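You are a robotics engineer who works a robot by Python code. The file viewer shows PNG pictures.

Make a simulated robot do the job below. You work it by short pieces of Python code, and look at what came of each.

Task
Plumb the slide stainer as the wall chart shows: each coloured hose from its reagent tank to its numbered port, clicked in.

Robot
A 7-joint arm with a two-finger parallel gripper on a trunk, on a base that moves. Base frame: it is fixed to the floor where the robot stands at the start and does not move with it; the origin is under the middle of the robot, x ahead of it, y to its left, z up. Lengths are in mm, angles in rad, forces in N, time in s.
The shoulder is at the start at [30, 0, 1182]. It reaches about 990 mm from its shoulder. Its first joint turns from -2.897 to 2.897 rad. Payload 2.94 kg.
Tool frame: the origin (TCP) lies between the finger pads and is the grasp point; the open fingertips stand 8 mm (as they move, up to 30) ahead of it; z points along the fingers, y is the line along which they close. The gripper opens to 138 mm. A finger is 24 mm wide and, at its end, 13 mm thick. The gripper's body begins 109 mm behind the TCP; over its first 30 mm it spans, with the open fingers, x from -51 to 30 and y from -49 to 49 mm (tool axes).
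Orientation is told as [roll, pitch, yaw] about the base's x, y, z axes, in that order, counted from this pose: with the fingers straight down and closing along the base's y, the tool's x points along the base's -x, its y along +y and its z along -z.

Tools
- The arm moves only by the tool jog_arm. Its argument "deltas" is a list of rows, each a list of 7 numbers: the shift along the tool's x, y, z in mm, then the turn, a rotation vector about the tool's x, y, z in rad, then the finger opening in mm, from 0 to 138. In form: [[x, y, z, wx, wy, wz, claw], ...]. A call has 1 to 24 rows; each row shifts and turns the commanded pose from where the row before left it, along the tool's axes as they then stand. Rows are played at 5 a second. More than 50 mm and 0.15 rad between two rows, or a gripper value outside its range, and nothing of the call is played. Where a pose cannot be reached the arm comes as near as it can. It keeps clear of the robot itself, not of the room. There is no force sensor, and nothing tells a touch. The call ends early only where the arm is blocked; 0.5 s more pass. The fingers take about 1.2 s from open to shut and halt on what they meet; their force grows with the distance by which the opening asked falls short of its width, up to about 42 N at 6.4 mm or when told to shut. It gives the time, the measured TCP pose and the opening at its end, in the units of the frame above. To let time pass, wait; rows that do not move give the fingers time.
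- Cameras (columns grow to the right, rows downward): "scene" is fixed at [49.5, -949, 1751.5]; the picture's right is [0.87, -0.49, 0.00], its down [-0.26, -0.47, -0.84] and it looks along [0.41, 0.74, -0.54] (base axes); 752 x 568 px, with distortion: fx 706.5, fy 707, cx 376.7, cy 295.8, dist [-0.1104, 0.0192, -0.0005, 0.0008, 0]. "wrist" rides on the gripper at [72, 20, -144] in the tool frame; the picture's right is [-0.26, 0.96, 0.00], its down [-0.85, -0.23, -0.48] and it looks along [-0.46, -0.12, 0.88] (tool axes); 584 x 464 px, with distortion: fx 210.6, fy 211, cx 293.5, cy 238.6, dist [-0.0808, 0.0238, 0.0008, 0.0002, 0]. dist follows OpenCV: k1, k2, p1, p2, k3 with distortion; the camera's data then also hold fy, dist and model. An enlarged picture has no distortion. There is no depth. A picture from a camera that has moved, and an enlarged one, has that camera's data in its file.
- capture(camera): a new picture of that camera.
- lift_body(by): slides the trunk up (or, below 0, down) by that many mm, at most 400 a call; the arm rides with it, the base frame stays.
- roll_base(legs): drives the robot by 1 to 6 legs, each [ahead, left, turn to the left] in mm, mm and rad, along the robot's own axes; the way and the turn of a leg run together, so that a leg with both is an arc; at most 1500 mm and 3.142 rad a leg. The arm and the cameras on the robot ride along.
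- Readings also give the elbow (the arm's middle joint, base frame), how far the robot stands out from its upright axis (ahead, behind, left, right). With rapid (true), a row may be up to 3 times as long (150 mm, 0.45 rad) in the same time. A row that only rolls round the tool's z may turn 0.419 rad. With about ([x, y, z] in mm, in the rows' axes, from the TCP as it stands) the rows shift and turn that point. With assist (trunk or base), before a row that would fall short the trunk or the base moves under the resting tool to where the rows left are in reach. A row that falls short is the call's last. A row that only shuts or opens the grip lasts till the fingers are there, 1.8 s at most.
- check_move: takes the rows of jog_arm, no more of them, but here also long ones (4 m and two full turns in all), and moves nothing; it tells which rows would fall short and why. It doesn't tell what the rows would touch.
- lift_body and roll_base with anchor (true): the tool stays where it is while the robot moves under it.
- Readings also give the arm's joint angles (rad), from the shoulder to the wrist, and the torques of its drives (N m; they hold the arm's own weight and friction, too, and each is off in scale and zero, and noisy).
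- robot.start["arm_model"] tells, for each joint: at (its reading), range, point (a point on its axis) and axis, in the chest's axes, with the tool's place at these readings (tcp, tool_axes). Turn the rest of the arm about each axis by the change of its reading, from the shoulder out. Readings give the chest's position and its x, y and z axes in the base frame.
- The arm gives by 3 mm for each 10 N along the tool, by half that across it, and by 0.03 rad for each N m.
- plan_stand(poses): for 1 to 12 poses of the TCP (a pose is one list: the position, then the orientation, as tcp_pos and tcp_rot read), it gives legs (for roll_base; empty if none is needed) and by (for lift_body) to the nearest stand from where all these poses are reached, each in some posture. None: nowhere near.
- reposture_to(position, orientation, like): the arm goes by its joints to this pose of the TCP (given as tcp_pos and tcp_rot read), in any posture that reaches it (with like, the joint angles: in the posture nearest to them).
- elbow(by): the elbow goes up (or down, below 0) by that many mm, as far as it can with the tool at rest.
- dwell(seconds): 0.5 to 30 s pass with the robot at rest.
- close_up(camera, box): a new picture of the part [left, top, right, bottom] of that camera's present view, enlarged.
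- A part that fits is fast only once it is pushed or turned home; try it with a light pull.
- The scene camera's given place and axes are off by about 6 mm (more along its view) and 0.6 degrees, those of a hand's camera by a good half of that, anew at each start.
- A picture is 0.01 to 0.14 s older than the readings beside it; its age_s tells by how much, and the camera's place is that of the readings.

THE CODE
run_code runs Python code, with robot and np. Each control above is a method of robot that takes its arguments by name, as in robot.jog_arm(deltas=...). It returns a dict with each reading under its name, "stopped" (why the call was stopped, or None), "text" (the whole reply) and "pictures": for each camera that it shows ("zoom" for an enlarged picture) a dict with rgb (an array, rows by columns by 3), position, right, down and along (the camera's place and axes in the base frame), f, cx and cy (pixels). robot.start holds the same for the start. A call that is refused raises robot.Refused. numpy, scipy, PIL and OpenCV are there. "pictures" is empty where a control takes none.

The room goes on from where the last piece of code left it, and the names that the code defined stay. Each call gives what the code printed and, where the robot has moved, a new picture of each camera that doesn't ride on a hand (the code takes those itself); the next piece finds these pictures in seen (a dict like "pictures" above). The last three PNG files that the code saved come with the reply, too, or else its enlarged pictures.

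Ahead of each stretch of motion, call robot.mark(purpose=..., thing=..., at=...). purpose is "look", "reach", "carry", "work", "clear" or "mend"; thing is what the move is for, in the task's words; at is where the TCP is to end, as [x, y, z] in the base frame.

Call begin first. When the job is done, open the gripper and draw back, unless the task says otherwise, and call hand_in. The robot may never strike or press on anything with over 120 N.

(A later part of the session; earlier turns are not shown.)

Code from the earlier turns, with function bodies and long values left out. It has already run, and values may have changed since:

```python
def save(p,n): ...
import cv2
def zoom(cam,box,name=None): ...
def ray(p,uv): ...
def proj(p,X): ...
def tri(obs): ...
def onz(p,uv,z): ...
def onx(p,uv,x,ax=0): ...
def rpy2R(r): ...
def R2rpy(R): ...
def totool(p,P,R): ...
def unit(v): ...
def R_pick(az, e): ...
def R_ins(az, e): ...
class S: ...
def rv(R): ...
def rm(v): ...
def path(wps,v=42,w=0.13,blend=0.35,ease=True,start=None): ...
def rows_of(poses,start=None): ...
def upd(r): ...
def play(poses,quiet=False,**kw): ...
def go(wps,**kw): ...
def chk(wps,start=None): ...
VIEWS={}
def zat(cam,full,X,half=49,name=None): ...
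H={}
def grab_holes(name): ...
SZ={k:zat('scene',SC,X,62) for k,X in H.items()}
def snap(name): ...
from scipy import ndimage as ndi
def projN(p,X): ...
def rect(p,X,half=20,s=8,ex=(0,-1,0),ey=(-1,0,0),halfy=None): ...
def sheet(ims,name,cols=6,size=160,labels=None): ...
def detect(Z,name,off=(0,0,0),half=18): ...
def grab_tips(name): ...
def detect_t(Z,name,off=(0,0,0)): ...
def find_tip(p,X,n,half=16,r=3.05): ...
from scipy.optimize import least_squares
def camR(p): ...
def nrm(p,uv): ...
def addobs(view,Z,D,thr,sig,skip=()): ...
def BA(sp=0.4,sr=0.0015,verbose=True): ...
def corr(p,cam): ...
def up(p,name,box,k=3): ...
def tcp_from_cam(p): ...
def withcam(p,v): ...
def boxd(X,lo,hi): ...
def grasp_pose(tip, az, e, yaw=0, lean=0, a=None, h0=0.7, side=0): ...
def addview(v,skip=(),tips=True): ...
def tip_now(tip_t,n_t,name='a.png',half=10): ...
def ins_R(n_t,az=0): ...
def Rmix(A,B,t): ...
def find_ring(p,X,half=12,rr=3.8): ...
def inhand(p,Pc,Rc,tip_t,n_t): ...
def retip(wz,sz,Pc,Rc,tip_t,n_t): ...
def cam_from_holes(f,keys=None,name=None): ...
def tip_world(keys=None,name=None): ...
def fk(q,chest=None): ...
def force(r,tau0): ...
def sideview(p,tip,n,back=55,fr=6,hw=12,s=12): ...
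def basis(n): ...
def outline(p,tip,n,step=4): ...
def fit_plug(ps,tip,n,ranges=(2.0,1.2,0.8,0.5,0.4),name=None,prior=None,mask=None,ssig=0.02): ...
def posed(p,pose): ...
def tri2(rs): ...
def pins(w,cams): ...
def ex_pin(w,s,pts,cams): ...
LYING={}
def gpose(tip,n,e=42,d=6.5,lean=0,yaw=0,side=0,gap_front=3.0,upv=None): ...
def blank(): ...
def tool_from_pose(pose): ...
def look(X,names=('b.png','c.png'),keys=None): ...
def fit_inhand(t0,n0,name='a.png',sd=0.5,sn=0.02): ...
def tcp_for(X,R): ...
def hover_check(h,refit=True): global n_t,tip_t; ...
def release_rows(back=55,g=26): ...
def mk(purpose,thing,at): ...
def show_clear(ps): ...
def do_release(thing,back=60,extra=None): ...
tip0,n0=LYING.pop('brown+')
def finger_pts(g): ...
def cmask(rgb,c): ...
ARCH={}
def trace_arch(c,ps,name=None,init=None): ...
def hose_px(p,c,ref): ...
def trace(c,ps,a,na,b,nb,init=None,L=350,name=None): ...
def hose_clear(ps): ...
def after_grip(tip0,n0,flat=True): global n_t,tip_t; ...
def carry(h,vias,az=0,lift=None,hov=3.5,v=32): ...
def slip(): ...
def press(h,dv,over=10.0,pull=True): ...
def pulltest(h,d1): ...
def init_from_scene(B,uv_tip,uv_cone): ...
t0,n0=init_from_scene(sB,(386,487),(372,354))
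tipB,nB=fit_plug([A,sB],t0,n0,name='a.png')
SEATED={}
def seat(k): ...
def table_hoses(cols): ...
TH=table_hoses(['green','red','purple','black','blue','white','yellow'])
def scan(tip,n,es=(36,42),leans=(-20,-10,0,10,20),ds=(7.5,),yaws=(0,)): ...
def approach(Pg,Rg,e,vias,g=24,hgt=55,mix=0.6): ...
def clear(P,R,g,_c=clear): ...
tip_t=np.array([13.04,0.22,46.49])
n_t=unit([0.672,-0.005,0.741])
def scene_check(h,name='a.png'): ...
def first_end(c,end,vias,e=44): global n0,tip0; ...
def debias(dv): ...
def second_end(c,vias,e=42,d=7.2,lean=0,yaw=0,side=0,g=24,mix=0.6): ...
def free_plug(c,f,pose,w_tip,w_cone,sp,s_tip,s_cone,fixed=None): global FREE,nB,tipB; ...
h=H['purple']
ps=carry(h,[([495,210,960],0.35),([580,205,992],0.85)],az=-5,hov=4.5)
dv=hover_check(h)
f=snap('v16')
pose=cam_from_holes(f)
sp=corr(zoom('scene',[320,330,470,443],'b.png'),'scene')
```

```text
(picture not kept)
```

```python
EY=np.array([0,-1.,0]); EZ=np.array([0,0,-1.])
def patch(p,X,hw,hh,s=3):
    sc=p['f']/((X-p['position'])@p['along']); q=p
    if sc>1.5*s: q=dict(p); q['rgb']=cv2.GaussianBlur(p['rgb'],(0,0),sc/s*0.4)
    im=rect(q,X,hw,s,EY,EZ,hh)[0].astype(np.float32).mean(2); return ndi.gaussian_filter(im,1.5)
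def match(p,X,tp,hw,hh,rg=4,s=3):
    im=patch(p,X,hw+rg,hh+rg,s); m=cv2.matchTemplate(im,tp,cv2.TM_CCOEFF_NORMED); j=np.unravel_index(m.argmax(),m.shape)
    if not(0<j[0]<m.shape[0]-1 and 0<j[1]<m.shape[1]-1): return None,0
    sub=lambda a,b,c:0.5*(a-c)/(a-2*b+c)
    dy=j[0]+sub(*m[j[0]-1:j[0]+2,j[1]]); dx=j[1]+sub(*m[j[0],j[1]-1:j[1]+2])
    return X+EY*(dx/s-rg)+EZ*(dy/s-rg),m.max()
LM={}; ims=[];labs=[]
refs=[withcam(VIEWS[v]['full'],v) for v in('v5','v7','v0','v1')]+[corr(VIEWS[v]['full'],'wrist') for v in ()]
for k in H:
    port=k[0]=='p' and k[1].isdigit()
    X=H[k]+([29.0,0,22] if port else [-25.2,0,-40]); hw,hh=(11,15) if port else (18,15)
    cands=[(np.abs(proj(corr(p,'scene'),X)-[376,283]).max(),kk) for kk,p in SZ.items()]; B=corr(SZ[min(cands)[1]],'scene')
    for it in range(4):
        tp=patch(B,X,hw,hh); obs=[(B,proj(B,X))]; sc=[]
        for p in refs:
            Y,m=match(p,X,tp,hw,hh)
            sc.append(round(float(m),2))
            if m>0.85: obs.append((p,proj(p,Y)))
        if len(obs)<2: break
        X,e=tri(obs)
    if len(obs)>=2: LM[k]=(X,patch(B,X,hw,hh),hw,hh); print(k,X-H[k],e,sc)
    else: print(k,'none',sc)
    ims.append(np.dstack([np.clip(tp,0,255).astype(np.uint8)]*3)); labs.append(k)
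sheet(ims,'c.png',cols=9,size=100,labels=labs)
free_plug('purple',f,pose,(156,152),(188,160),sp,(304,408),(334,306))
```

```text
purple [-27.46  -4.19 -38.25] [0.3, 0.3] [0.48, 0.96, 0.0, 0.0]
brown none [0.8, 0.83, 0.0, 0.0]
white [-27.86  -4.08 -38.09] [0.3, 0.1, 0.2] [0.96, 0.9, 0.0, 0.0]
red [-27.77  -3.41 -38.47] [0.3, 0.1, 0.2] [0.99, 0.97, 0.0, 0.24]
yellow [-27.63  -3.62 -38.63] [0.4, 0.1, 0.3, 0.3] [0.97, 0.95, 0.84, 0.86]
pink [-27.63  -2.78 -38.36] [0.3, 0.1, 0.2] [0.96, 0.91, 0.76, 0.78]
blue [-27.47  -3.3  -39.86] [0.4, 0.2, 0.3, 0.7] [0.97, 0.94, 0.85, 0.87]
green [-27.63  -2.51 -39.69] [0.5, 0.2, 0.2, 0.8, 0.9] [0.98, 0.97, 0.91, 0.93]
black [-27.71  -2.01 -40.39] [0.6, 0.2, 0.1, 0.9] [0.98, 0.97, 0.89, 0.0]
p1 [28.95 -1.37 21.06] [0.4, 0.1, 0.3] [0.99, 0.96, 0.0, 0.09]
p2 [28.7  -1.71 20.85] [0.5, 0.1, 0.4] [0.91, 0.97, 0.0, 0.0]
p3 [28.75 -1.23 21.55] [0.3, 0.3] [0.98, 0.83, 0.0, 0.0]
p4 [28.67 -1.06 20.34] [0.5, 0.1, 0.3] [0.98, 0.98, 0.0, 0.0]
p5 [28.22  0.03 18.87] [0.7, 0.1, 0.7] [0.97, 0.17, 0.88, 0.0]
p6 [27.9  -0.23 19.05] [0.7, 0.1, 0.6] [0.0, 0.87, 0.89, 0.0]
p7 [27.86  0.58 17.91] [0.9, 0.9] [0.0, 0.0, 0.93, 0.0]
p8 [28.06 -0.29 19.01] [0.7, 0.3, 0.4] [0.87, 0.81, 0.91, -0.02]
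p9 [28.27 -1.21 19.35] [0.7, 0.1, 0.3, 0.5] [0.98, 0.97, 0.9, 0.66]
[526.04 -76.04 863.29] [0.1, 0.1] [555.88 -45.03 876.89] [0.8, 0.8] 45.1
plug tip [525.69 -75.94 862.91] n [-0.67 -0.67 -0.31] az -135.2 el -18.2 pts [158, 126] med 0.08 scale/dil [ 0.12  0.01 -0.23  0.02]
purple len 347 [[650, 197, 981], [652, 185, 1014], [651, 150, 1024], [647, 115, 1014], [643, 84, 996], [634, 61, 969], [623, 39, 942], [611, 13, 919], [593, -11, 898], [569, -34, 883]]
at 132 s; pictures: c.png, a.png, b.png
```

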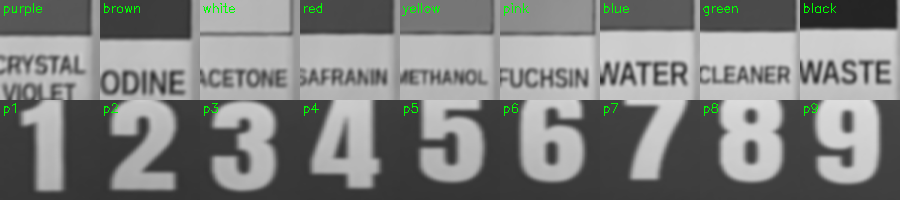

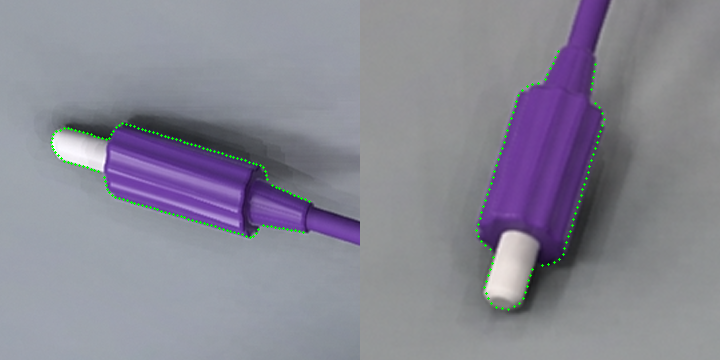

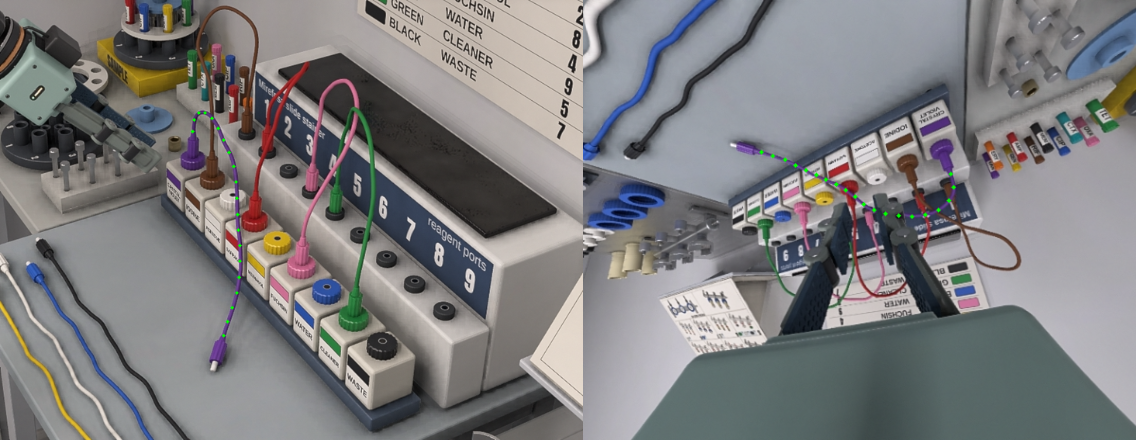

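```python
LM2={}
for k,(X,tp,hw,hh) in LM.items():
    best=max(((match(p,X,tp,hw,hh)[1],i) for i,p in enumerate(refs[:2])))
    if best[0]>0.9: LM2[k]=(X,patch(refs[best[1]],X,hw,hh),hw,hh)
print(list(LM2))
def cam_from_holes(f,keys=None,name=None):
    fc=corr(f,'wrist'); obs=[]
    def vis(X):
        if (X-fc['position'])@fc['along']<60: return False
        u,v=proj(fc,X); return 25<u<560 and 20<v<330
    for k in (keys or H):
        X=H[k]
        if k in SEATED or not vis(X): continue
        z=zat('wrist',fc,X); d=find_ring(corr(z,'wrist'),X,8)
        if d['score']>45 and abs(d['r']-3.45)<0.2: obs.append((X,nrm(z,d['uv']),k,0.1))
    for k,(X,tp,hw,hh) in LM2.items():
        if not vis(X) or unit(X-fc['position'])[0]<0.35: continue
        Y,m=match(fc,X,tp,hw,hh)
        if m>0.9: obs.append((X,nrm(f,proj(fc,Y)),'L'+k,0.3))
    o0,R0_=fc['position'],camR(fc); piv=o0+R0_[:,2]*157
    def pose(e): dR=rm(e[3:]*1e-3); return piv+dR@(o0-piv)+e[:3],dR@R0_
    def res(e):
        o,Rc=pose(e); r=list((e[:3]-[0.5,-0.2,0])/0.7)+list(e[3:]/1.5)
        for X,xy,k,sg in obs: q=Rc.T@(X-o); r+=list((q[:2]-xy*q[2])/sg)
        return r
    so=least_squares(res,np.zeros(6),loss='soft_l1',f_scale=2)
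    print('marks',' '.join(o[2] for o in obs),'corr',so.x,'rms',round(float(np.sqrt(np.mean(so.fun[6:]**2))),2) if obs else None)
    return pose(so.x)
pose2=cam_from_holes(f); print(pose2[0]-pose[0])
def clear(P,R,g,_c=clear):
    d=_c(P,R,g); X=P+finger_pts(g)@R.T; d['tank']=round(float(boxd(X,[621.8,-225,800],[700,220,935]).min()),1); return d
BIAS=np.array([1.5,-2.5,-0.3])
ps=second_end('purple',[([495,0,1005],0.6)],lean=8)
mk('reach','purple hose',S.at); play(ps); A,B=after_grip(tipB,nB)
```

```text
['purple', 'white', 'red', 'yellow', 'pink', 'blue', 'green', 'black', 'p1', 'p2', 'p3', 'p4', 'p5', 'p9']
marks white yellow blue Lpurple Lwhite Lred Lblue Lgreen Lblack Lp9 corr [ 1.9  -0.23  0.87 -0.64 -1.32  0.42] rms 0.95
[ 0.44  0.08 -0.11]
{'table': 3.7, 'tray': 44.3, 'tank': 25.7, 'cap': 20.2, 'shelf': 75.1, 'body': 101.4, 'plugs': 99.0, 'seated': 27.1, 'hoses': 59.6}
19 [99.0, 99.0, 99.0, 99.0, 99.0, 99.0, 99.0, 99.0, 99.0, 93.7, 81.1, 68.8, 51.5, 33.9, 16.4, 7.6, 3.7, 3.7, 4.5]
fr92 fr96 fr101 fr104 fr108 fr111 fr112 fr108 fr100 fr88 re67 re47 re25 re8 re5 re8 re10 re10 fr7
every row is in reach
t 136.3 tcp [548.2 -48.5 894.9] err [ 0.55 -1.46 -1.05] rot err [ 0.24  0.13 -0.57] gap 12.7 q [-0.524, 1.152, -0.731, 1.311, 0.265, 1.194, -0.794]
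marks blue black Lblue Lgreen Lblack corr [-1.1   0.86 -0.29  0.47  0.05 -0.38] rms 0.6
true-cmd [ 1.54 -2.14  0.11] [ 0.17  0.15 -0.53]
plug tip [14.52  0.94 46.65] n [0.67 0.02 0.74] az 1.5 el 47.6 pts [90] med 0.08 scale/dil [ 0.63 -0.03]
in hand: shift [0.35 0.3  0.11] e 41.9 -> 42.4
a 20.8 depth 6.8 front gap 4.6 gap 12.7
at 136 s; pictures: scene, b.png, c.png, a.png
```

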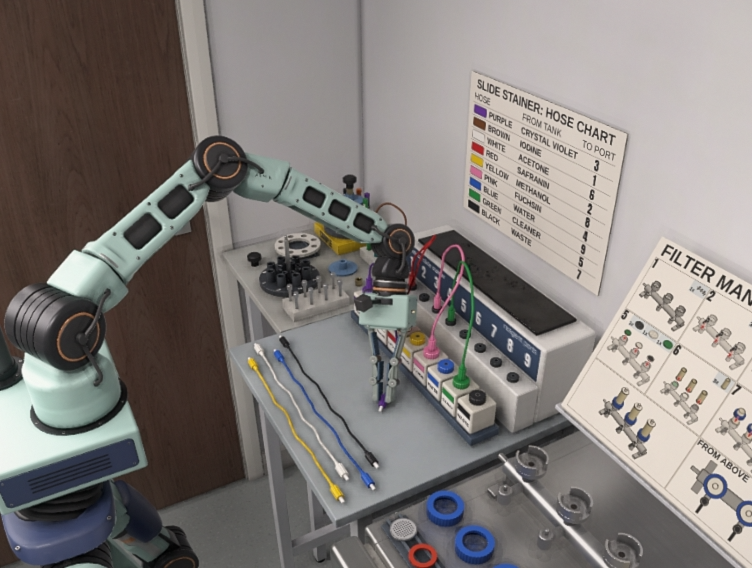

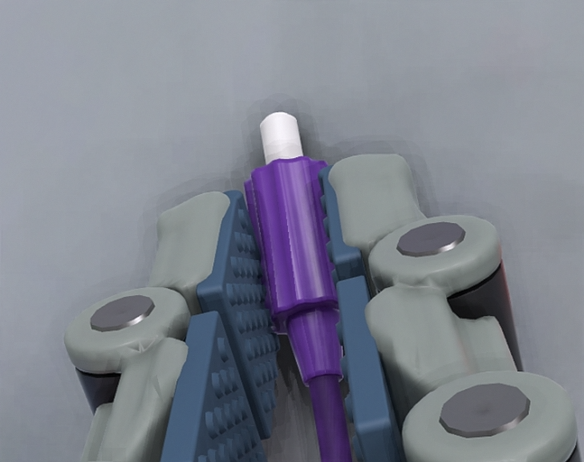

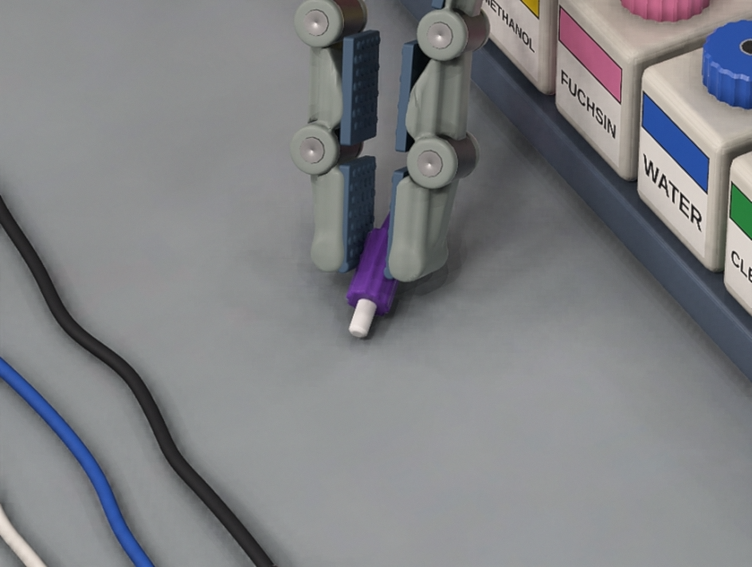

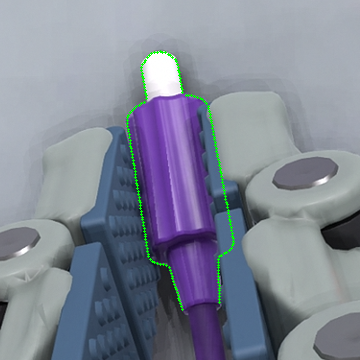

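```python
BIAS=np.array([2.2,-2.8,-0.8]); h=H['p3']
ps=carry(h,[([530,-20,960],0.35),([600,90,998],0.92),([690,95,992],1.0)],az=0,lift=np.array([-12,0,40.]),hov=4.5,v=30)
mk('carry','purple hose',S.at); play(ps); dv=hover_check(h); zoom('scene',[320,190,560,410],'a.png')
```

```text
18 [17.7, 45.1, 62.3, 66.7, 69.7, 72.1, 73.7, 73.9, 65.8, 60.3, 58.2, 57.4, 45.8, 38.5, 44.4, 22.0, 19.9, 19.9]
re11 re22 re39 re52 re63 re74 re84 re77 re65 re56 re50 re44 re36 re31 re30 re26 re25 re26
every row is in reach
t 140.3 tcp [ 705.    94.7 1012.5] err [ 3.59 -2.27 -0.59] rot err [ 0.42  0.35 -0.54] gap 12.7 q [-0.466, 0.668, -0.351, 1.77, 0.84, 0.026, -0.557]
plug tip [14.59  0.77 46.66] n [0.68 0.01 0.73] az 0.9 el 47.2 pts [90] med 0.05 scale/dil [0.45 0.  ]
in hand: shift [0.07 0.14 0.01] e 42.4 -> 42.8
marks white yellow blue p3 p6 p7 p8 p9 Lwhite Lred Lp1 Lp5 corr [ 0.17  0.73 -0.28  0.75  1.05  0.59] rms 0.9
true-cmd [ 3.04 -3.91 -1.43] [ 0.31  0.27 -0.7 ]
tip-hole [ 0.59 -1.28  3.72] axis [ -0.62  -0.1  -57.3 ]
at 140 s; pictures: scene, b.png, c.png, a.png
```

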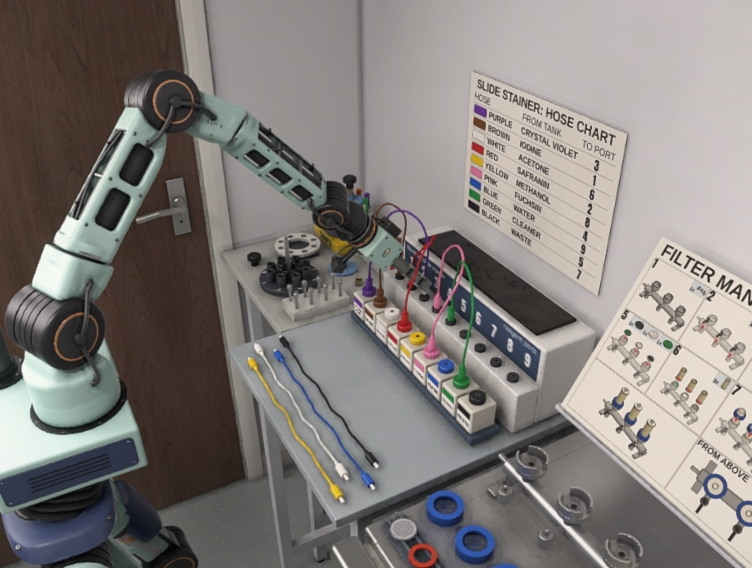

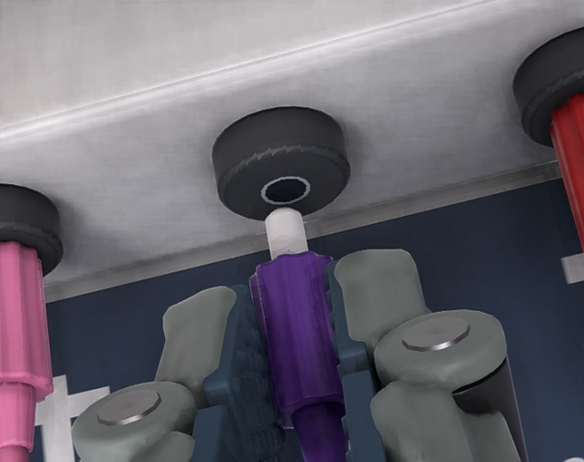

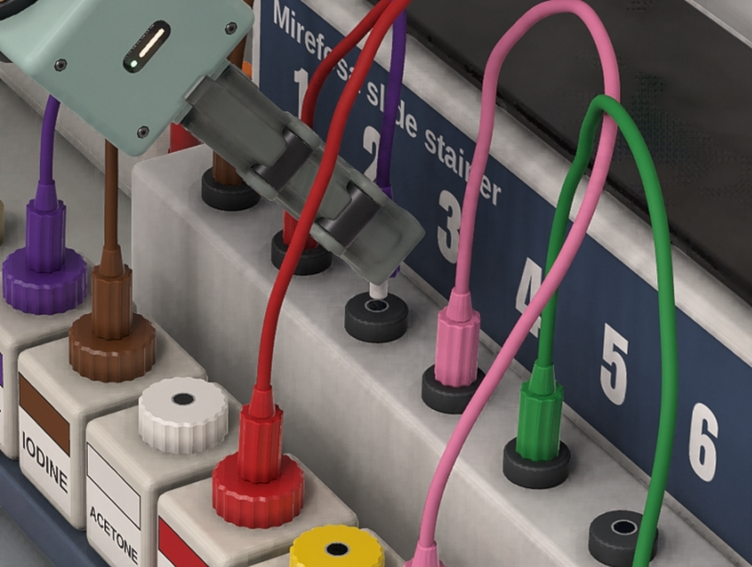

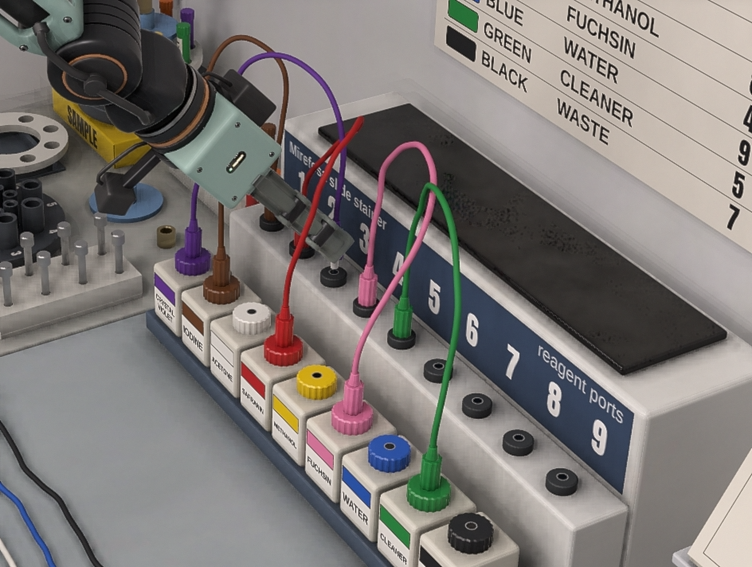

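```python
mk('work','purple hose',S.at); ok=press(h,debias(dv))
if ok:
    seat('p3'); R_=S.R.copy(); P_=S.P.copy()
    do_release('purple hose',back=55,extra=[([575,90,1075],R_,24)])
    f=snap('v17'); sv=corr(zoom('scene',[320,190,560,410]),'scene'); F=corr(f,'wrist')
    trace_arch('purple',[sv,F],'a.png'); trace_arch('red',[sv,F],init=ARCH['red']); zoom('scene',[230,320,410,510],'b.png'); blank()
```

```text
t 141.8 tcp [704.7  96.7 995.2] err [ 3.33 -1.54  7.33] rot err [ 0.17 -0.63 -0.6 ] gap 12.7 q [-0.393, 0.691, -0.248, 1.777, 0.817, -0.052, -0.565]
marks white yellow blue p6 p7 p8 p9 Lwhite Lred Lyellow Lp5 corr [ 0.54 -0.26 -0.59 -0.75  0.39  0.27] rms 1.77
true-cmd [ 2.79 -3.89  7.95] [ 0.19 -0.59 -0.67]
slip along 0.0 across -0.1 (match 0.56)
pressed: tip-hole [  0.96  -0.08 -11.8 ] F [  2.99   0.34 -15.51]
t 142.6 tcp [704.5  95.7 996.4] err [ 3.13 -2.54 -2.92] rot err [ 0.16  0.46 -0.72] gap 12.7 q [-0.429, 0.689, -0.298, 1.77, 0.829, -0.012, -0.559]
marks white yellow blue p6 p7 p8 p9 Lwhite Lred Lp5 corr [-0.09 -0.48 -0.13 -1.42  0.14 -0.74] rms 1.05
true-cmd [ 3.44 -3.9  -3.15] [ 0.15  0.36 -0.65]
slip along 0.0 across -0.1 (match 0.56)
pulled: tip-hole [  0.88  -0.11 -11.8 ] F [-2.45  0.06  3.07]
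HOLDS
t 144.7 tcp [ 578.2   88.8 1074.8] err [ 3.2 -1.2 -0.2] rot err [-0.18  0.29 -0.51] gap 24.3 q [-0.848, 0.321, -0.672, 2.182, 0.812, -0.009, -0.538]
purple len 349 [[650, 197, 981], [656, 198, 1018], [668, 194, 1052], [680, 188, 1086], [691, 176, 1119], [706, 145, 1130], [719, 114, 1117], [725, 93, 1088], [726, 89, 1052], [725, 93, 1016]]
red len 348 [[650, 48, 981], [650, 41, 1017], [653, 31, 1053], [664, 28, 1087], [688, 37, 1113], [717, 57, 1118], [736, 84, 1103], [740, 110, 1078], [734, 132, 1049], [726, 144, 1016]]
at 145 s; pictures: scene, a.png, b.png, z.png
```

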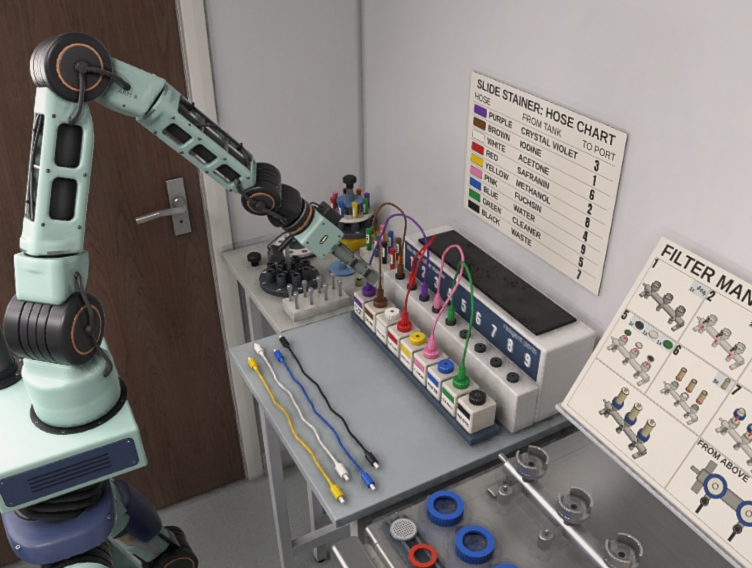

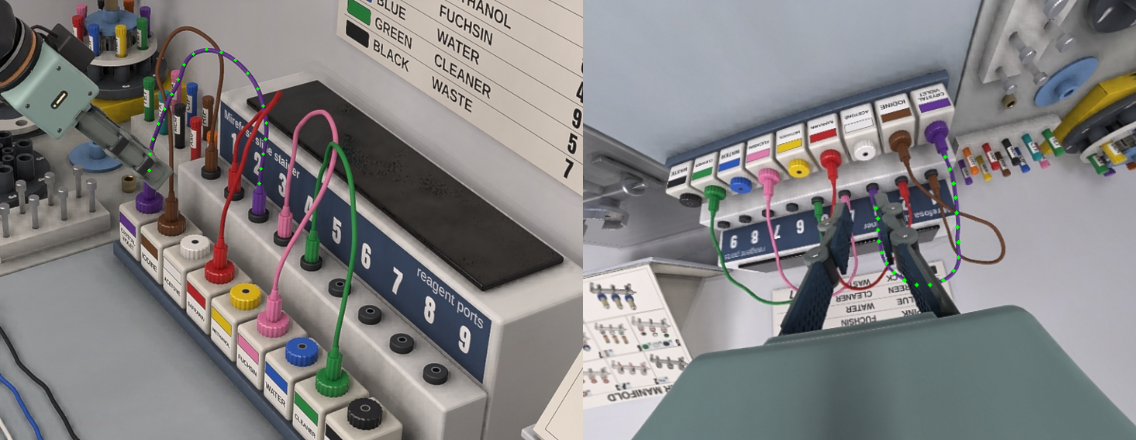

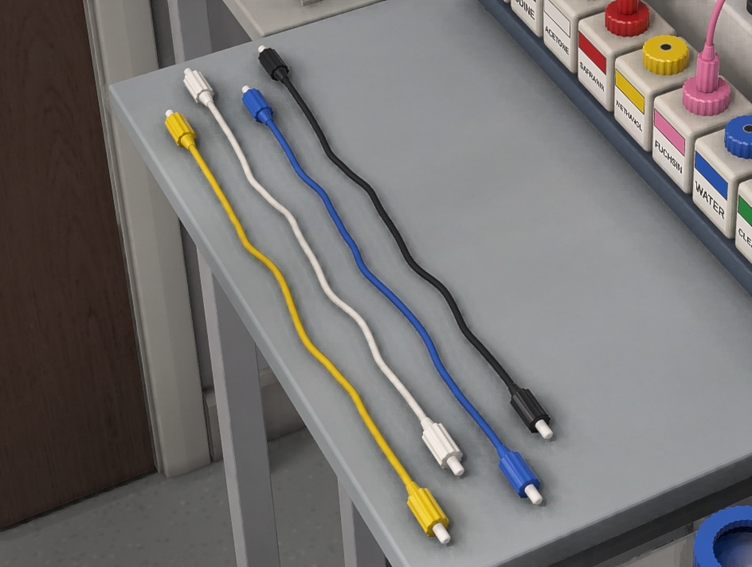

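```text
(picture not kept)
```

```python
def first_end(c,end,vias,e=44,side=1.0):
    global tip0,n0
    tip0,n0=LYING.pop(c+end); LYING.pop(c+('+' if end=='-' else '-'),None); TH.pop(c,None)
    Pg,Rg=gpose(tip0,n0,e=e,d=6.0,side=side if end=='-' else -side,gap_front=3.8); print(clear(Pg,Rg,24))
    ps=approach(Pg,Rg,e,[(X,Rmix(S.R,Rg,t),24) for X,t in vias],mix=0.4); S.at=Pg
    return ps
print(S.last['robot x, y, heading'],S.last['chest position'])
BIAS=np.array([1.0,-1.8,0.0])
ps=first_end('black','-',[([490,-50,1020],0.55)],side=1.8)
mk('reach','black hose',S.at); play(ps); A,B=after_grip(tip0,n0)
```

```text
[2.9, 1.8, -0.003] [-0.7, -0.1, 1182.3]
{'table': 1.0, 'tray': 132.4, 'tank': 119.3, 'cap': 130.8, 'shelf': 200.3, 'body': 248.3, 'plugs': 14.9, 'seated': 99.0, 'hoses': 1.2}
23 [90.5, 90.3, 91.2, 95.6, 99.0, 99.0, 99.0, 99.0, 99.0, 99.0, 99.0, 99.0, 94.7, 85.1, 76.0, 66.6, 55.3, 30.7, 10.7, 3.0, 1.0, 1.0, 1.0]
re61 re63 re69 re79 re91 re105 pi110 pi114 pi120 pi127 pi134 pi138 pi143 re143 pi141 pi141 pi143 pi147 pi147 pi147 pi146 pi146 pi146
every row is in reach
t 149.9 tcp [ 452.5 -155.1  888.4] err [-0.86  0.33  0.1 ] rot err [-0.01  0.16 -0.78] gap 12.8 q [-0.803, 1.11, -0.866, 2.002, -0.052, 0.464, -1.281]
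marks Lgreen Lblack corr [-0.29  0.12 -1.46  0.04  0.76  0.18] rms 0.28
true-cmd [ 1.47 -1.06 -0.64] [-0.04  0.05 -0.91]
plug tip [14.46  1.06 46.14] n [0.7  0.02 0.71] az 1.4 el 45.5 pts [93] med 0.09 scale/dil [ 0.26 -0.02]
in hand: shift [-0.76  0.43 -0.2 ] e 44.0 -> 44.5
a 20.6 depth 6.0 front gap 3.8 gap 12.8
at 150 s; pictures: scene, b.png, c.png, a.png
```

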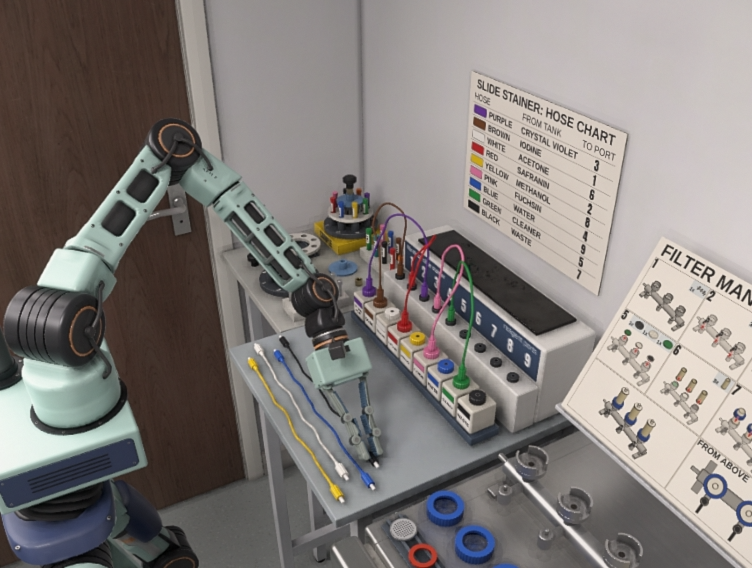

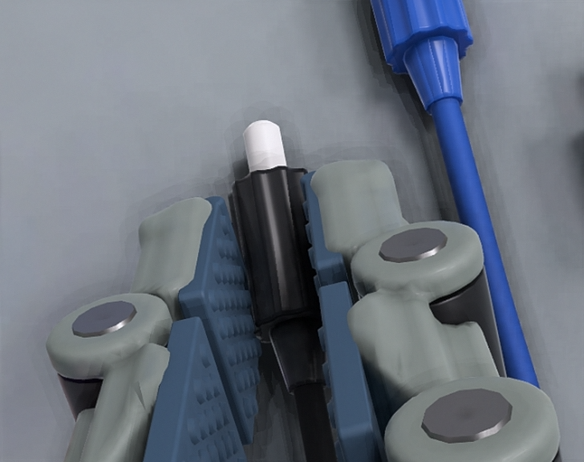

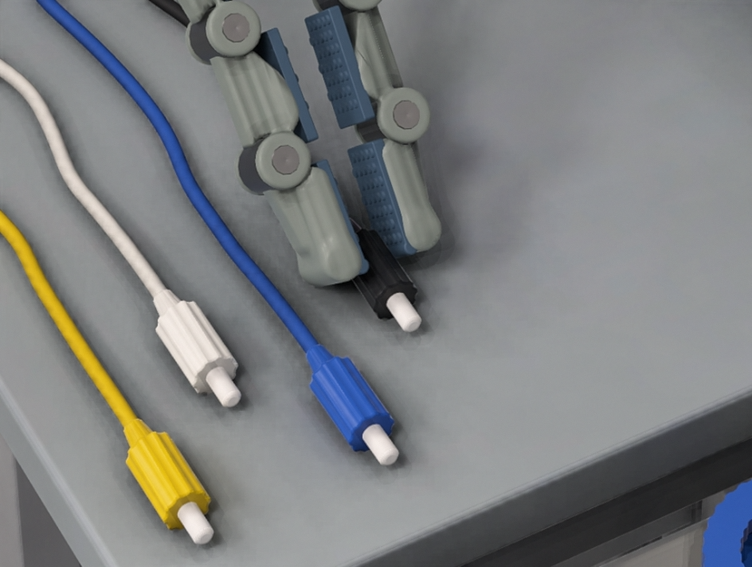

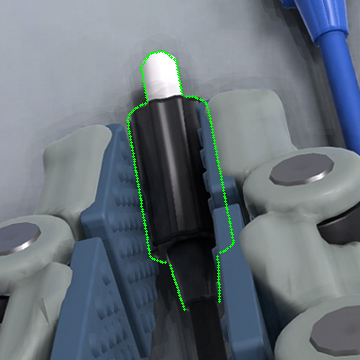

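```python
def find_pin(p,X,R):
    s=8; im,G=rect(p,X,8,s,R[:,1],R[:,2]); lab=ndi.gaussian_filter(cv2.cvtColor(im,cv2.COLOR_RGB2LAB).astype(np.float32)*[1,3,3],(1.5,1.5,0))
    T_=np.arange(32)*np.pi/16; best=None
    def samp(x,y): return np.stack([ndi.map_coordinates(lab[...,c],[y,x],order=1) for c in range(3)],-1)
    dx,dy=np.meshgrid(np.arange(-20,21),np.arange(-20,21)); cx=64+dx[...,None]; cy=64+dy[...,None]; r=3.45*s
    D=np.linalg.norm(samp(cx+(r+3)*np.cos(T_),cy+(r+3)*np.sin(T_))-samp(cx+(r-3)*np.cos(T_),cy+(r-3)*np.sin(T_)),axis=-1)
    sc=np.sqrt(D).mean(-1); j=np.unravel_index(sc.argmax(),sc.shape); Y=X+R[:,1]*dx[j]/s+R[:,2]*dy[j]/s
    vis=im.copy(); cv2.circle(vis,(64+int(dx[j]),64+int(dy[j])),int(r),(255,0,0),1)
    return proj(p,Y),vis
def pin_offset(A,B):
    out=[];vs=[]
    for pt in([12.5,20.3,-9.05],[12.6,-19.1,-9.05]):
        X=S.Pt+S.Rt@pt; a,v1=find_pin(A,X,S.Rt); b,v2=find_pin(B,X,S.Rt); Y,e=tri([(A,a),(B,b)]); out.append(S.Rt.T@(Y-X)); vs+=[v1,v2]; print('pin off',out[-1],e)
    sheet(vs,'b.png',cols=4,size=128); return np.mean(out,0)
po=pin_offset(A,B)
X=S.Pt+S.Rt@tip_t; n=S.Rt@n_t; a=find_tip(A,X-3*n,n,8); b=find_tip(B,X-3*n,n,8); Y,e=tri([(A,a['uv']),(B,b['uv'])]); print(S.Rt.T@(Y+2.9*n-S.Pt),tip_t,e); blank()
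```

```text
pin off [-0.44 -0.18 -0.37] [0.9, 0.9]
pin off [ 0.13  0.36 -1.73] [0.9, 0.9]
[14.68  1.22 46.24] [14.46  1.06 46.14] [0.1, 0.1]
at 150 s; pictures: b.png, z.png
```

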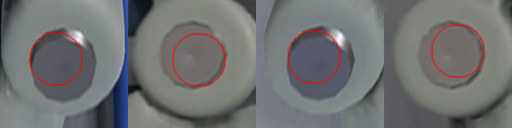

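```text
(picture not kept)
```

```python
import inspect
def find_pin(p,X,R):
    s=8; im,G=rect(p,X,9,s,R[:,1],R[:,2]); lab=ndi.gaussian_filter(cv2.cvtColor(im,cv2.COLOR_RGB2LAB).astype(np.float32)*[1,3,3],(1.5,1.5,0))
    T_=np.arange(32)*np.pi/16
    def samp(x,y): return np.stack([ndi.map_coordinates(lab[...,c],[y,x],order=1) for c in range(3)],-1)
    dx,dy=np.meshgrid(np.arange(-20,21),np.arange(-20,21)); cx=72+dx[...,None]; cy=72+dy[...,None]; r=4.15*s
    D=np.linalg.norm(samp(cx+(r+3)*np.cos(T_),cy+(r+3)*np.sin(T_))-samp(cx+(r-3)*np.cos(T_),cy+(r-3)*np.sin(T_)),axis=-1)
    sc=np.sqrt(D).mean(-1); j=np.unravel_index(sc.argmax(),sc.shape); Y=X+R[:,1]*dx[j]/s+R[:,2]*dy[j]/s
    vis=im.copy(); cv2.circle(vis,(72+int(dx[j]),72+int(dy[j])),int(r),(255,0,0),1)
    return proj(p,Y),vis
po=pin_offset(A,B); blank()
```

```text
pin off [ 0.68  0.09 -0.97] [0.2, 0.2]
pin off [ 0.67  0.46 -1.16] [0.3, 0.3]
at 150 s; pictures: b.png, z.png
```

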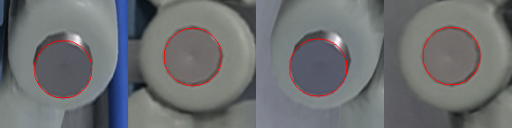

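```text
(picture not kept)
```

```python
tip_t=np.array([14.0,0.95,47.2])
BIAS=np.array([0.4,-3.0,-0.8]); h=H['black']
ps=carry(h,[([480,-205,955],0.35),([575,-205,992],0.85)],az=0,hov=4.5)
mk('carry','black hose',S.at); play(ps); dv=hover_check(h); zoom('scene',[280,220,540,470],'a.png')
```

```text
21 [14.5, 43.6, 56.6, 66.1, 75.3, 84.7, 93.3, 99.0, 99.0, 99.0, 99.0, 97.5, 94.7, 91.8, 86.7, 76.9, 65.1, 46.9, 31.6, 23.5, 19.5]
pi148 pi144 pi141 pi142 pi146 gr145 gr141 gr137 gr133 gr126 gr119 gr112 gr106 gr98 gr88 gr77 gr63 gr42 gr31 gr30 gr30
every row is in reach
t 154.4 tcp [ 624.7 -201.7  995. ] err [-1.25 -2.14 -1.31] rot err [ 0.14  0.33 -0.5 ] gap 12.8 q [0.351, 0.593, -0.124, 1.963, 1.965, 0.374, -2.283]
plug tip [14.06  0.68 47.21] n [0.7  0.01 0.71] az 0.5 el 45.4 pts [88] med 0.1 scale/dil [ 0.07 -0.01]
in hand: shift [0.06 0.05 0.01] e 44.5 -> 44.6
marks yellow blue black p6 p7 p8 Lpink Lblue Lgreen Lblack Lp3 Lp4 Lp5 corr [-0.08 -1.34 -0.32 -0.75  0.18 -1.07] rms 0.45
true-cmd [-0.62 -3.74 -1.78] [ 0.02  0.4  -0.51]
tip-hole [-1.36 -1.2   3.31] axis [ -0.53  -0.63 -57.29]
at 155 s; pictures: scene, b.png, c.png, a.png
```

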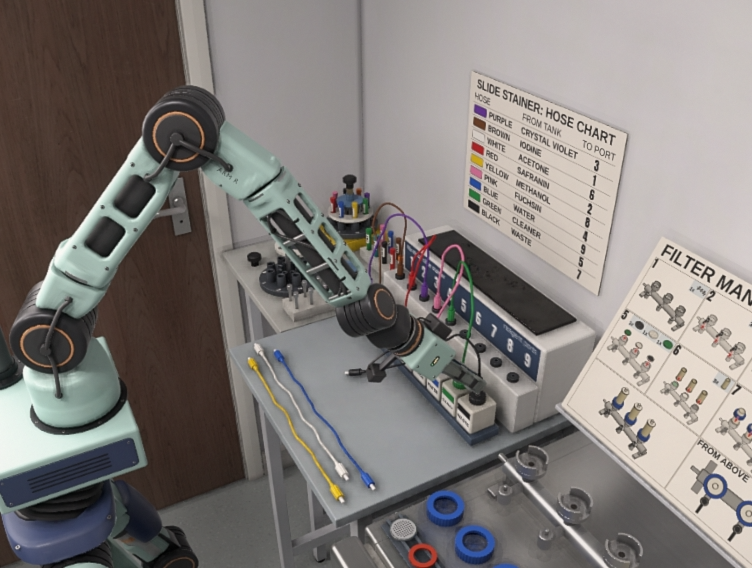

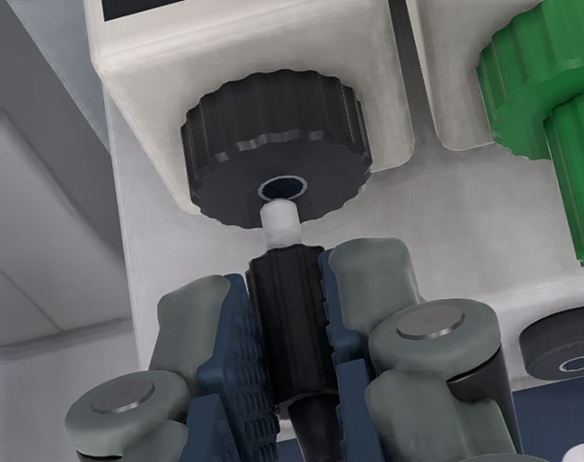

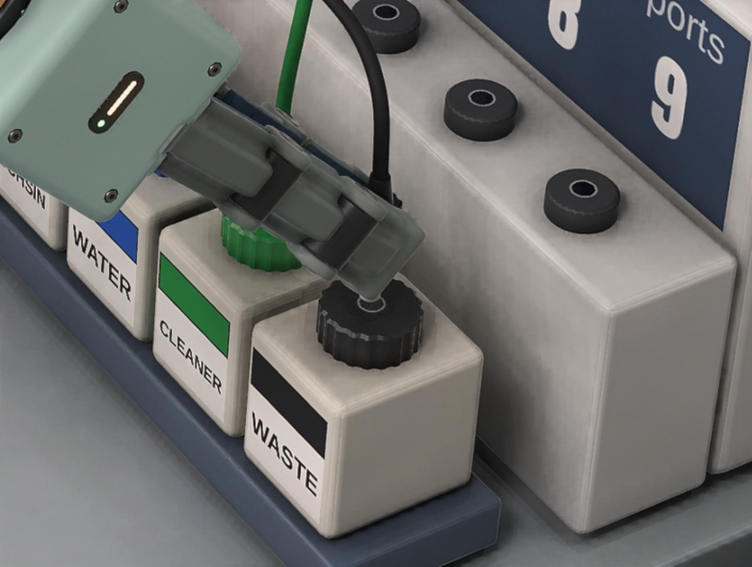

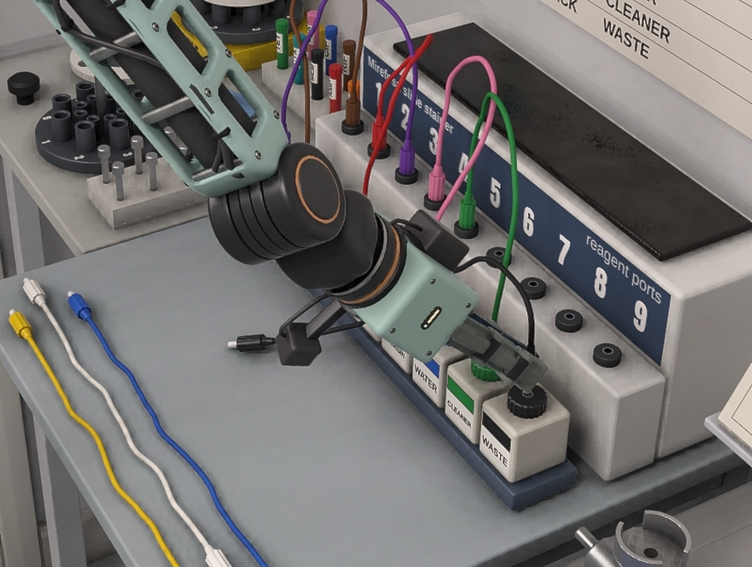

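```python
mk('work','black hose',S.at); ok=press(h,debias(dv))
if ok:
    seat('black'); R_=S.R.copy()
    do_release('black hose',back=55,extra=[([530,-135,1055],ins_R(n_t,10),24)])
    f=snap('v18'); save(f,'a.png'); pose=cam_from_holes(f); sp=corr(zoom('scene',[300,310,450,423],'b.png'),'scene'); blank()
```

```text
t 156.1 tcp [ 627.2 -199.8  979.2] err [-0.66 -1.43  7.71] rot err [-0.01 -0.99 -0.49] gap 12.3 q [0.309, 0.641, -0.173, 1.969, 2.101, 0.433, -2.398]
marks yellow blue p6 p7 p8 Lpink Lblue Lgreen Lblack Lp3 Lp4 Lp5 corr [ 1.14  0.1  -0.26 -1.94  0.36 -0.25] rms 0.51
true-cmd [-1.1  -3.58  7.62] [ 0.02 -0.97 -0.52]
slip along -0.1 across 0.0 (match 0.57)
pressed: tip-hole [  1.11   0.15 -11.42] F [  2.82   0.52 -15.77]
t 156.8 tcp [ 626.5 -201.1  979.9] err [-1.36 -2.73 -2.71] rot err [ 0.1  0.1 -0.6] gap 12.3 q [0.318, 0.628, -0.159, 1.965, 2.051, 0.405, -2.351]
marks yellow blue p6 p7 p8 Lpink Lblue Lgreen Lblack Lp3 Lp4 Lp5 corr [ 0.92 -0.17  0.5  -0.71 -0.8  -0.65] rms 0.45
true-cmd [-0.25 -3.56 -3.05] [ 0.07  0.21 -0.62]
slip along -0.1 across 0.0 (match 0.58)
pulled: tip-hole [  1.06   0.17 -11.45] F [-4.13  2.64  4.  ]
HOLDS
t 160.2 tcp [ 530.1 -135.3 1054.4] err [ 0.1 -0.3 -0.6] rot err [ 0.04  0.08 -0.48] gap 24.3 q [0.353, 0.272, -0.148, 2.278, 1.726, 0.48, -2.227]
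marks white yellow blue p7 p9 Lpurple Lwhite Lred Lpink Lblue Lgreen Lblack Lp1 Lp2 Lp3 Lp4 Lp5 corr [ 0.89  0.01  0.18 -0.22 -1.19  0.65] rms 0.72
at 160 s; pictures: scene, a.png, b.png, z.png
```

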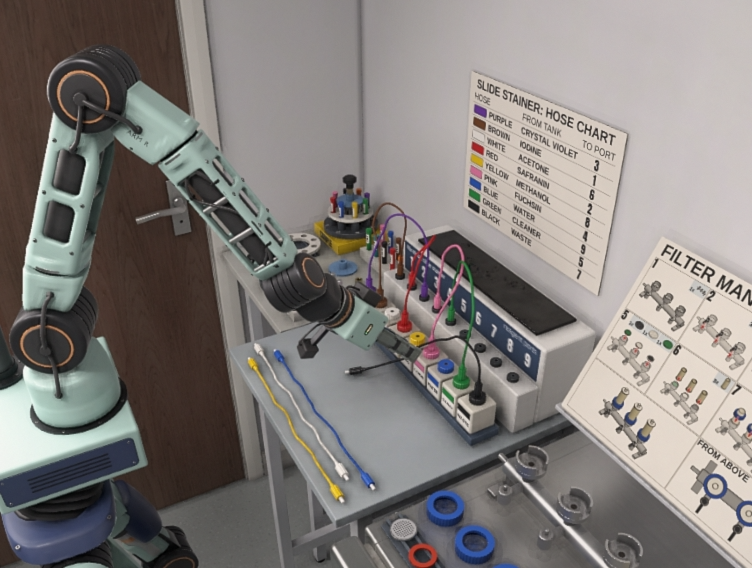

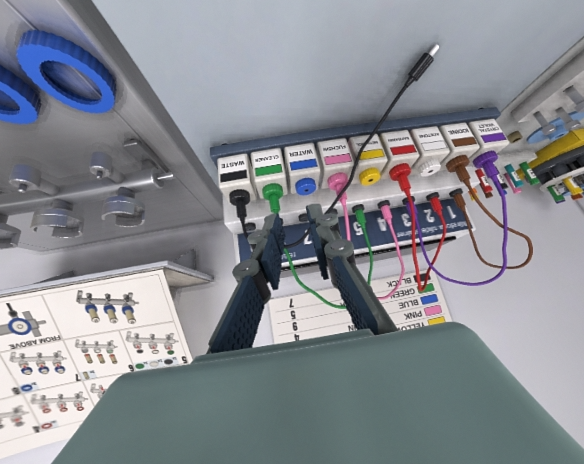

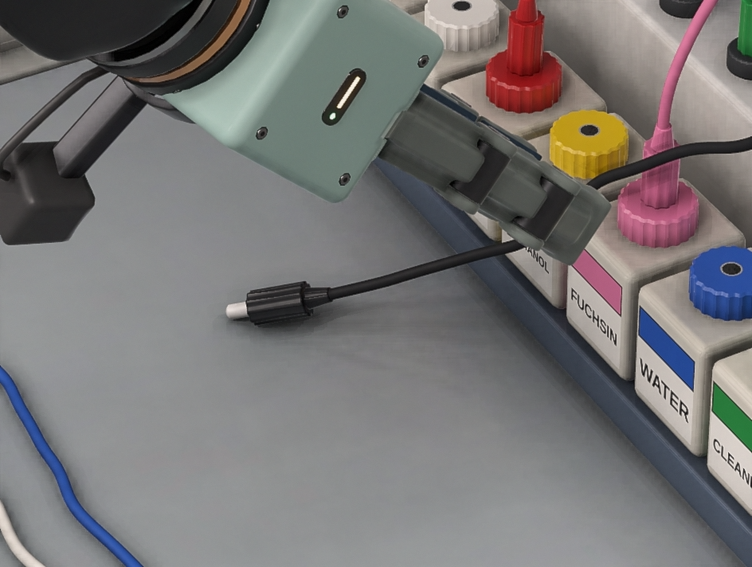

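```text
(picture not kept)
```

```python
free_plug('black',f,pose,(437,45),(408,84),sp,(227,312),(330,294))
BIAS=np.array([1.8,-2.4,-0.3])
for lean in(0,-8,-15):
    Pg,Rg=gpose(tipB,nB,42,7.2,lean,gap_front=4); print(lean,clear(Pg,Rg,24)); hose_clear([(Pg-BIAS,Rg,24)])
ps=second_end('black',[([495,-35,1005],0.6)],lean=-12)
```

```text
[519.79  58.91 864.69] [0.2, 0.2] [557.37  41.65 871.07] [0.3, 0.3] 41.8
plug tip [521.04  61.19 863.03] n [-0.74  0.59 -0.33] az 141.2 el -19.3 pts [191, 133] med 0.09 scale/dil [-0.18 -0.05  0.02 -0.04]
black len 397 [[649, -202, 981], [653, -182, 1017], [645, -149, 1042], [635, -113, 1059], [618, -76, 1057], [599, -54, 1027], [587, -43, 989], [585, -34, 948], [578, -10, 915], [564, 20, 889]]
0 {'table': 7.0, 'tray': 44.0, 'tank': 21.8, 'cap': 20.1, 'shelf': 67.2, 'body': 90.0, 'plugs': 99.0, 'seated': 15.6, 'hoses': 88.4}
re12
-8 {'table': 4.5, 'tray': 48.5, 'tank': 29.1, 'cap': 22.4, 'shelf': 73.9, 'body': 101.2, 'plugs': 99.0, 'seated': 27.1, 'hoses': 87.9}
pi23
-15 {'table': 2.4, 'tray': 52.3, 'tank': 31.2, 'cap': 24.4, 'shelf': 79.0, 'body': 109.8, 'plugs': 99.0, 'seated': 27.7, 'hoses': 87.9}
pi20
{'table': 3.3, 'tray': 50.7, 'tank': 31.9, 'cap': 23.6, 'shelf': 77.0, 'body': 106.7, 'plugs': 99.0, 'seated': 28.8, 'hoses': 87.8}
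18 [99.0, 99.0, 99.0, 99.0, 99.0, 99.0, 99.0, 99.0, 98.2, 86.2, 74.4, 58.5, 33.0, 15.8, 7.1, 3.3, 3.3, 4.3]
fr67 fr62 fr58 fr56 fr57 fr60 fr63 fr66 fr66 fr45 fr25 fr9 fr16 fr14 fr13 fr12 fr12 fr7
every row is in reach
at 160 s; pictures: scene, a.png, b.png
```

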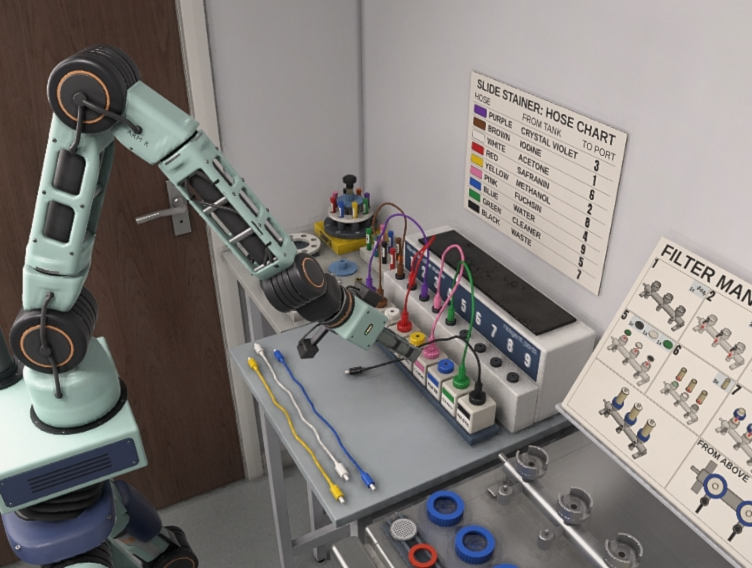

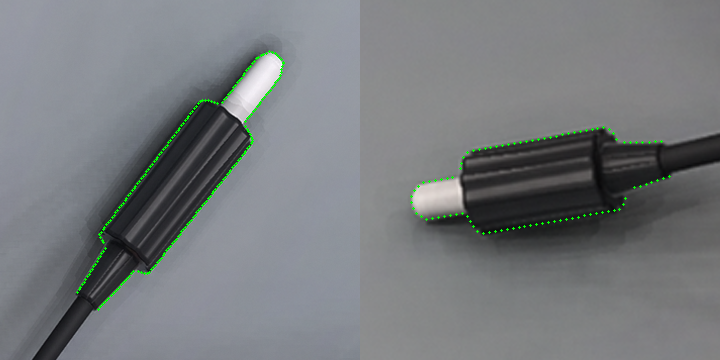

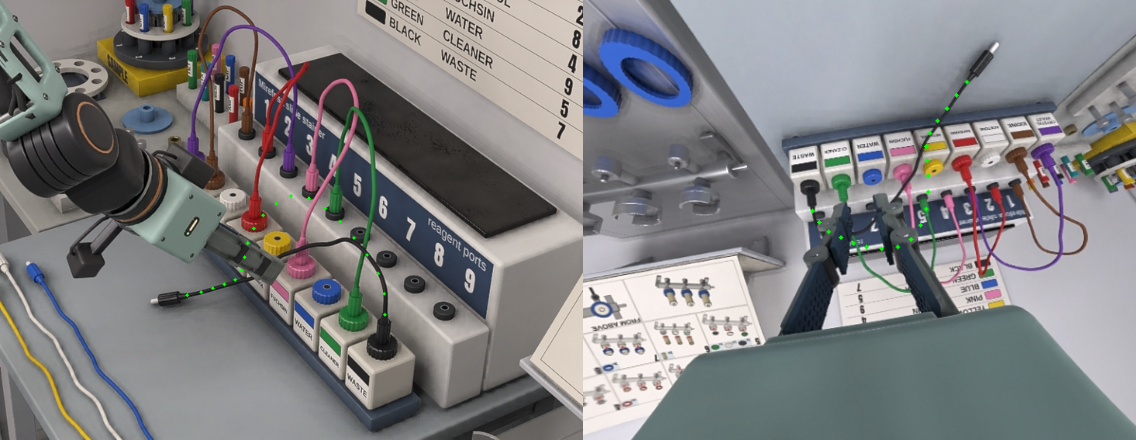

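```python
mk('reach','black hose',S.at); play(ps); A,B=after_grip(tipB,nB)
```

```text
t 164.4 tcp [544.9  39.3 896.3] err [1.57 1.24 0.  ] rot err [ 0.25  0.3  -0.66] gap 12.6 q [-0.066, 1.03, -0.319, 1.328, 0.674, 1.306, 0.063]
marks white Lwhite corr [-0.97 -0.56 -0.88 -0.51  0.04  0.41] rms 0.8
true-cmd [ 1.43 -2.03  0.31] [ 0.05  0.29 -0.59]
plug tip [13.39 -0.06 46.26] n [ 0.67 -0.02  0.74] az -2.0 el 47.8 pts [89] med 0.08 scale/dil [-0.28 -0.03]
in hand: shift [ 0.03 -0.69 -0.05] e 41.9 -> 42.1
a 19.7 depth 6.3 front gap 3.6 gap 12.6
at 164 s; pictures: scene, b.png, c.png, a.png
```

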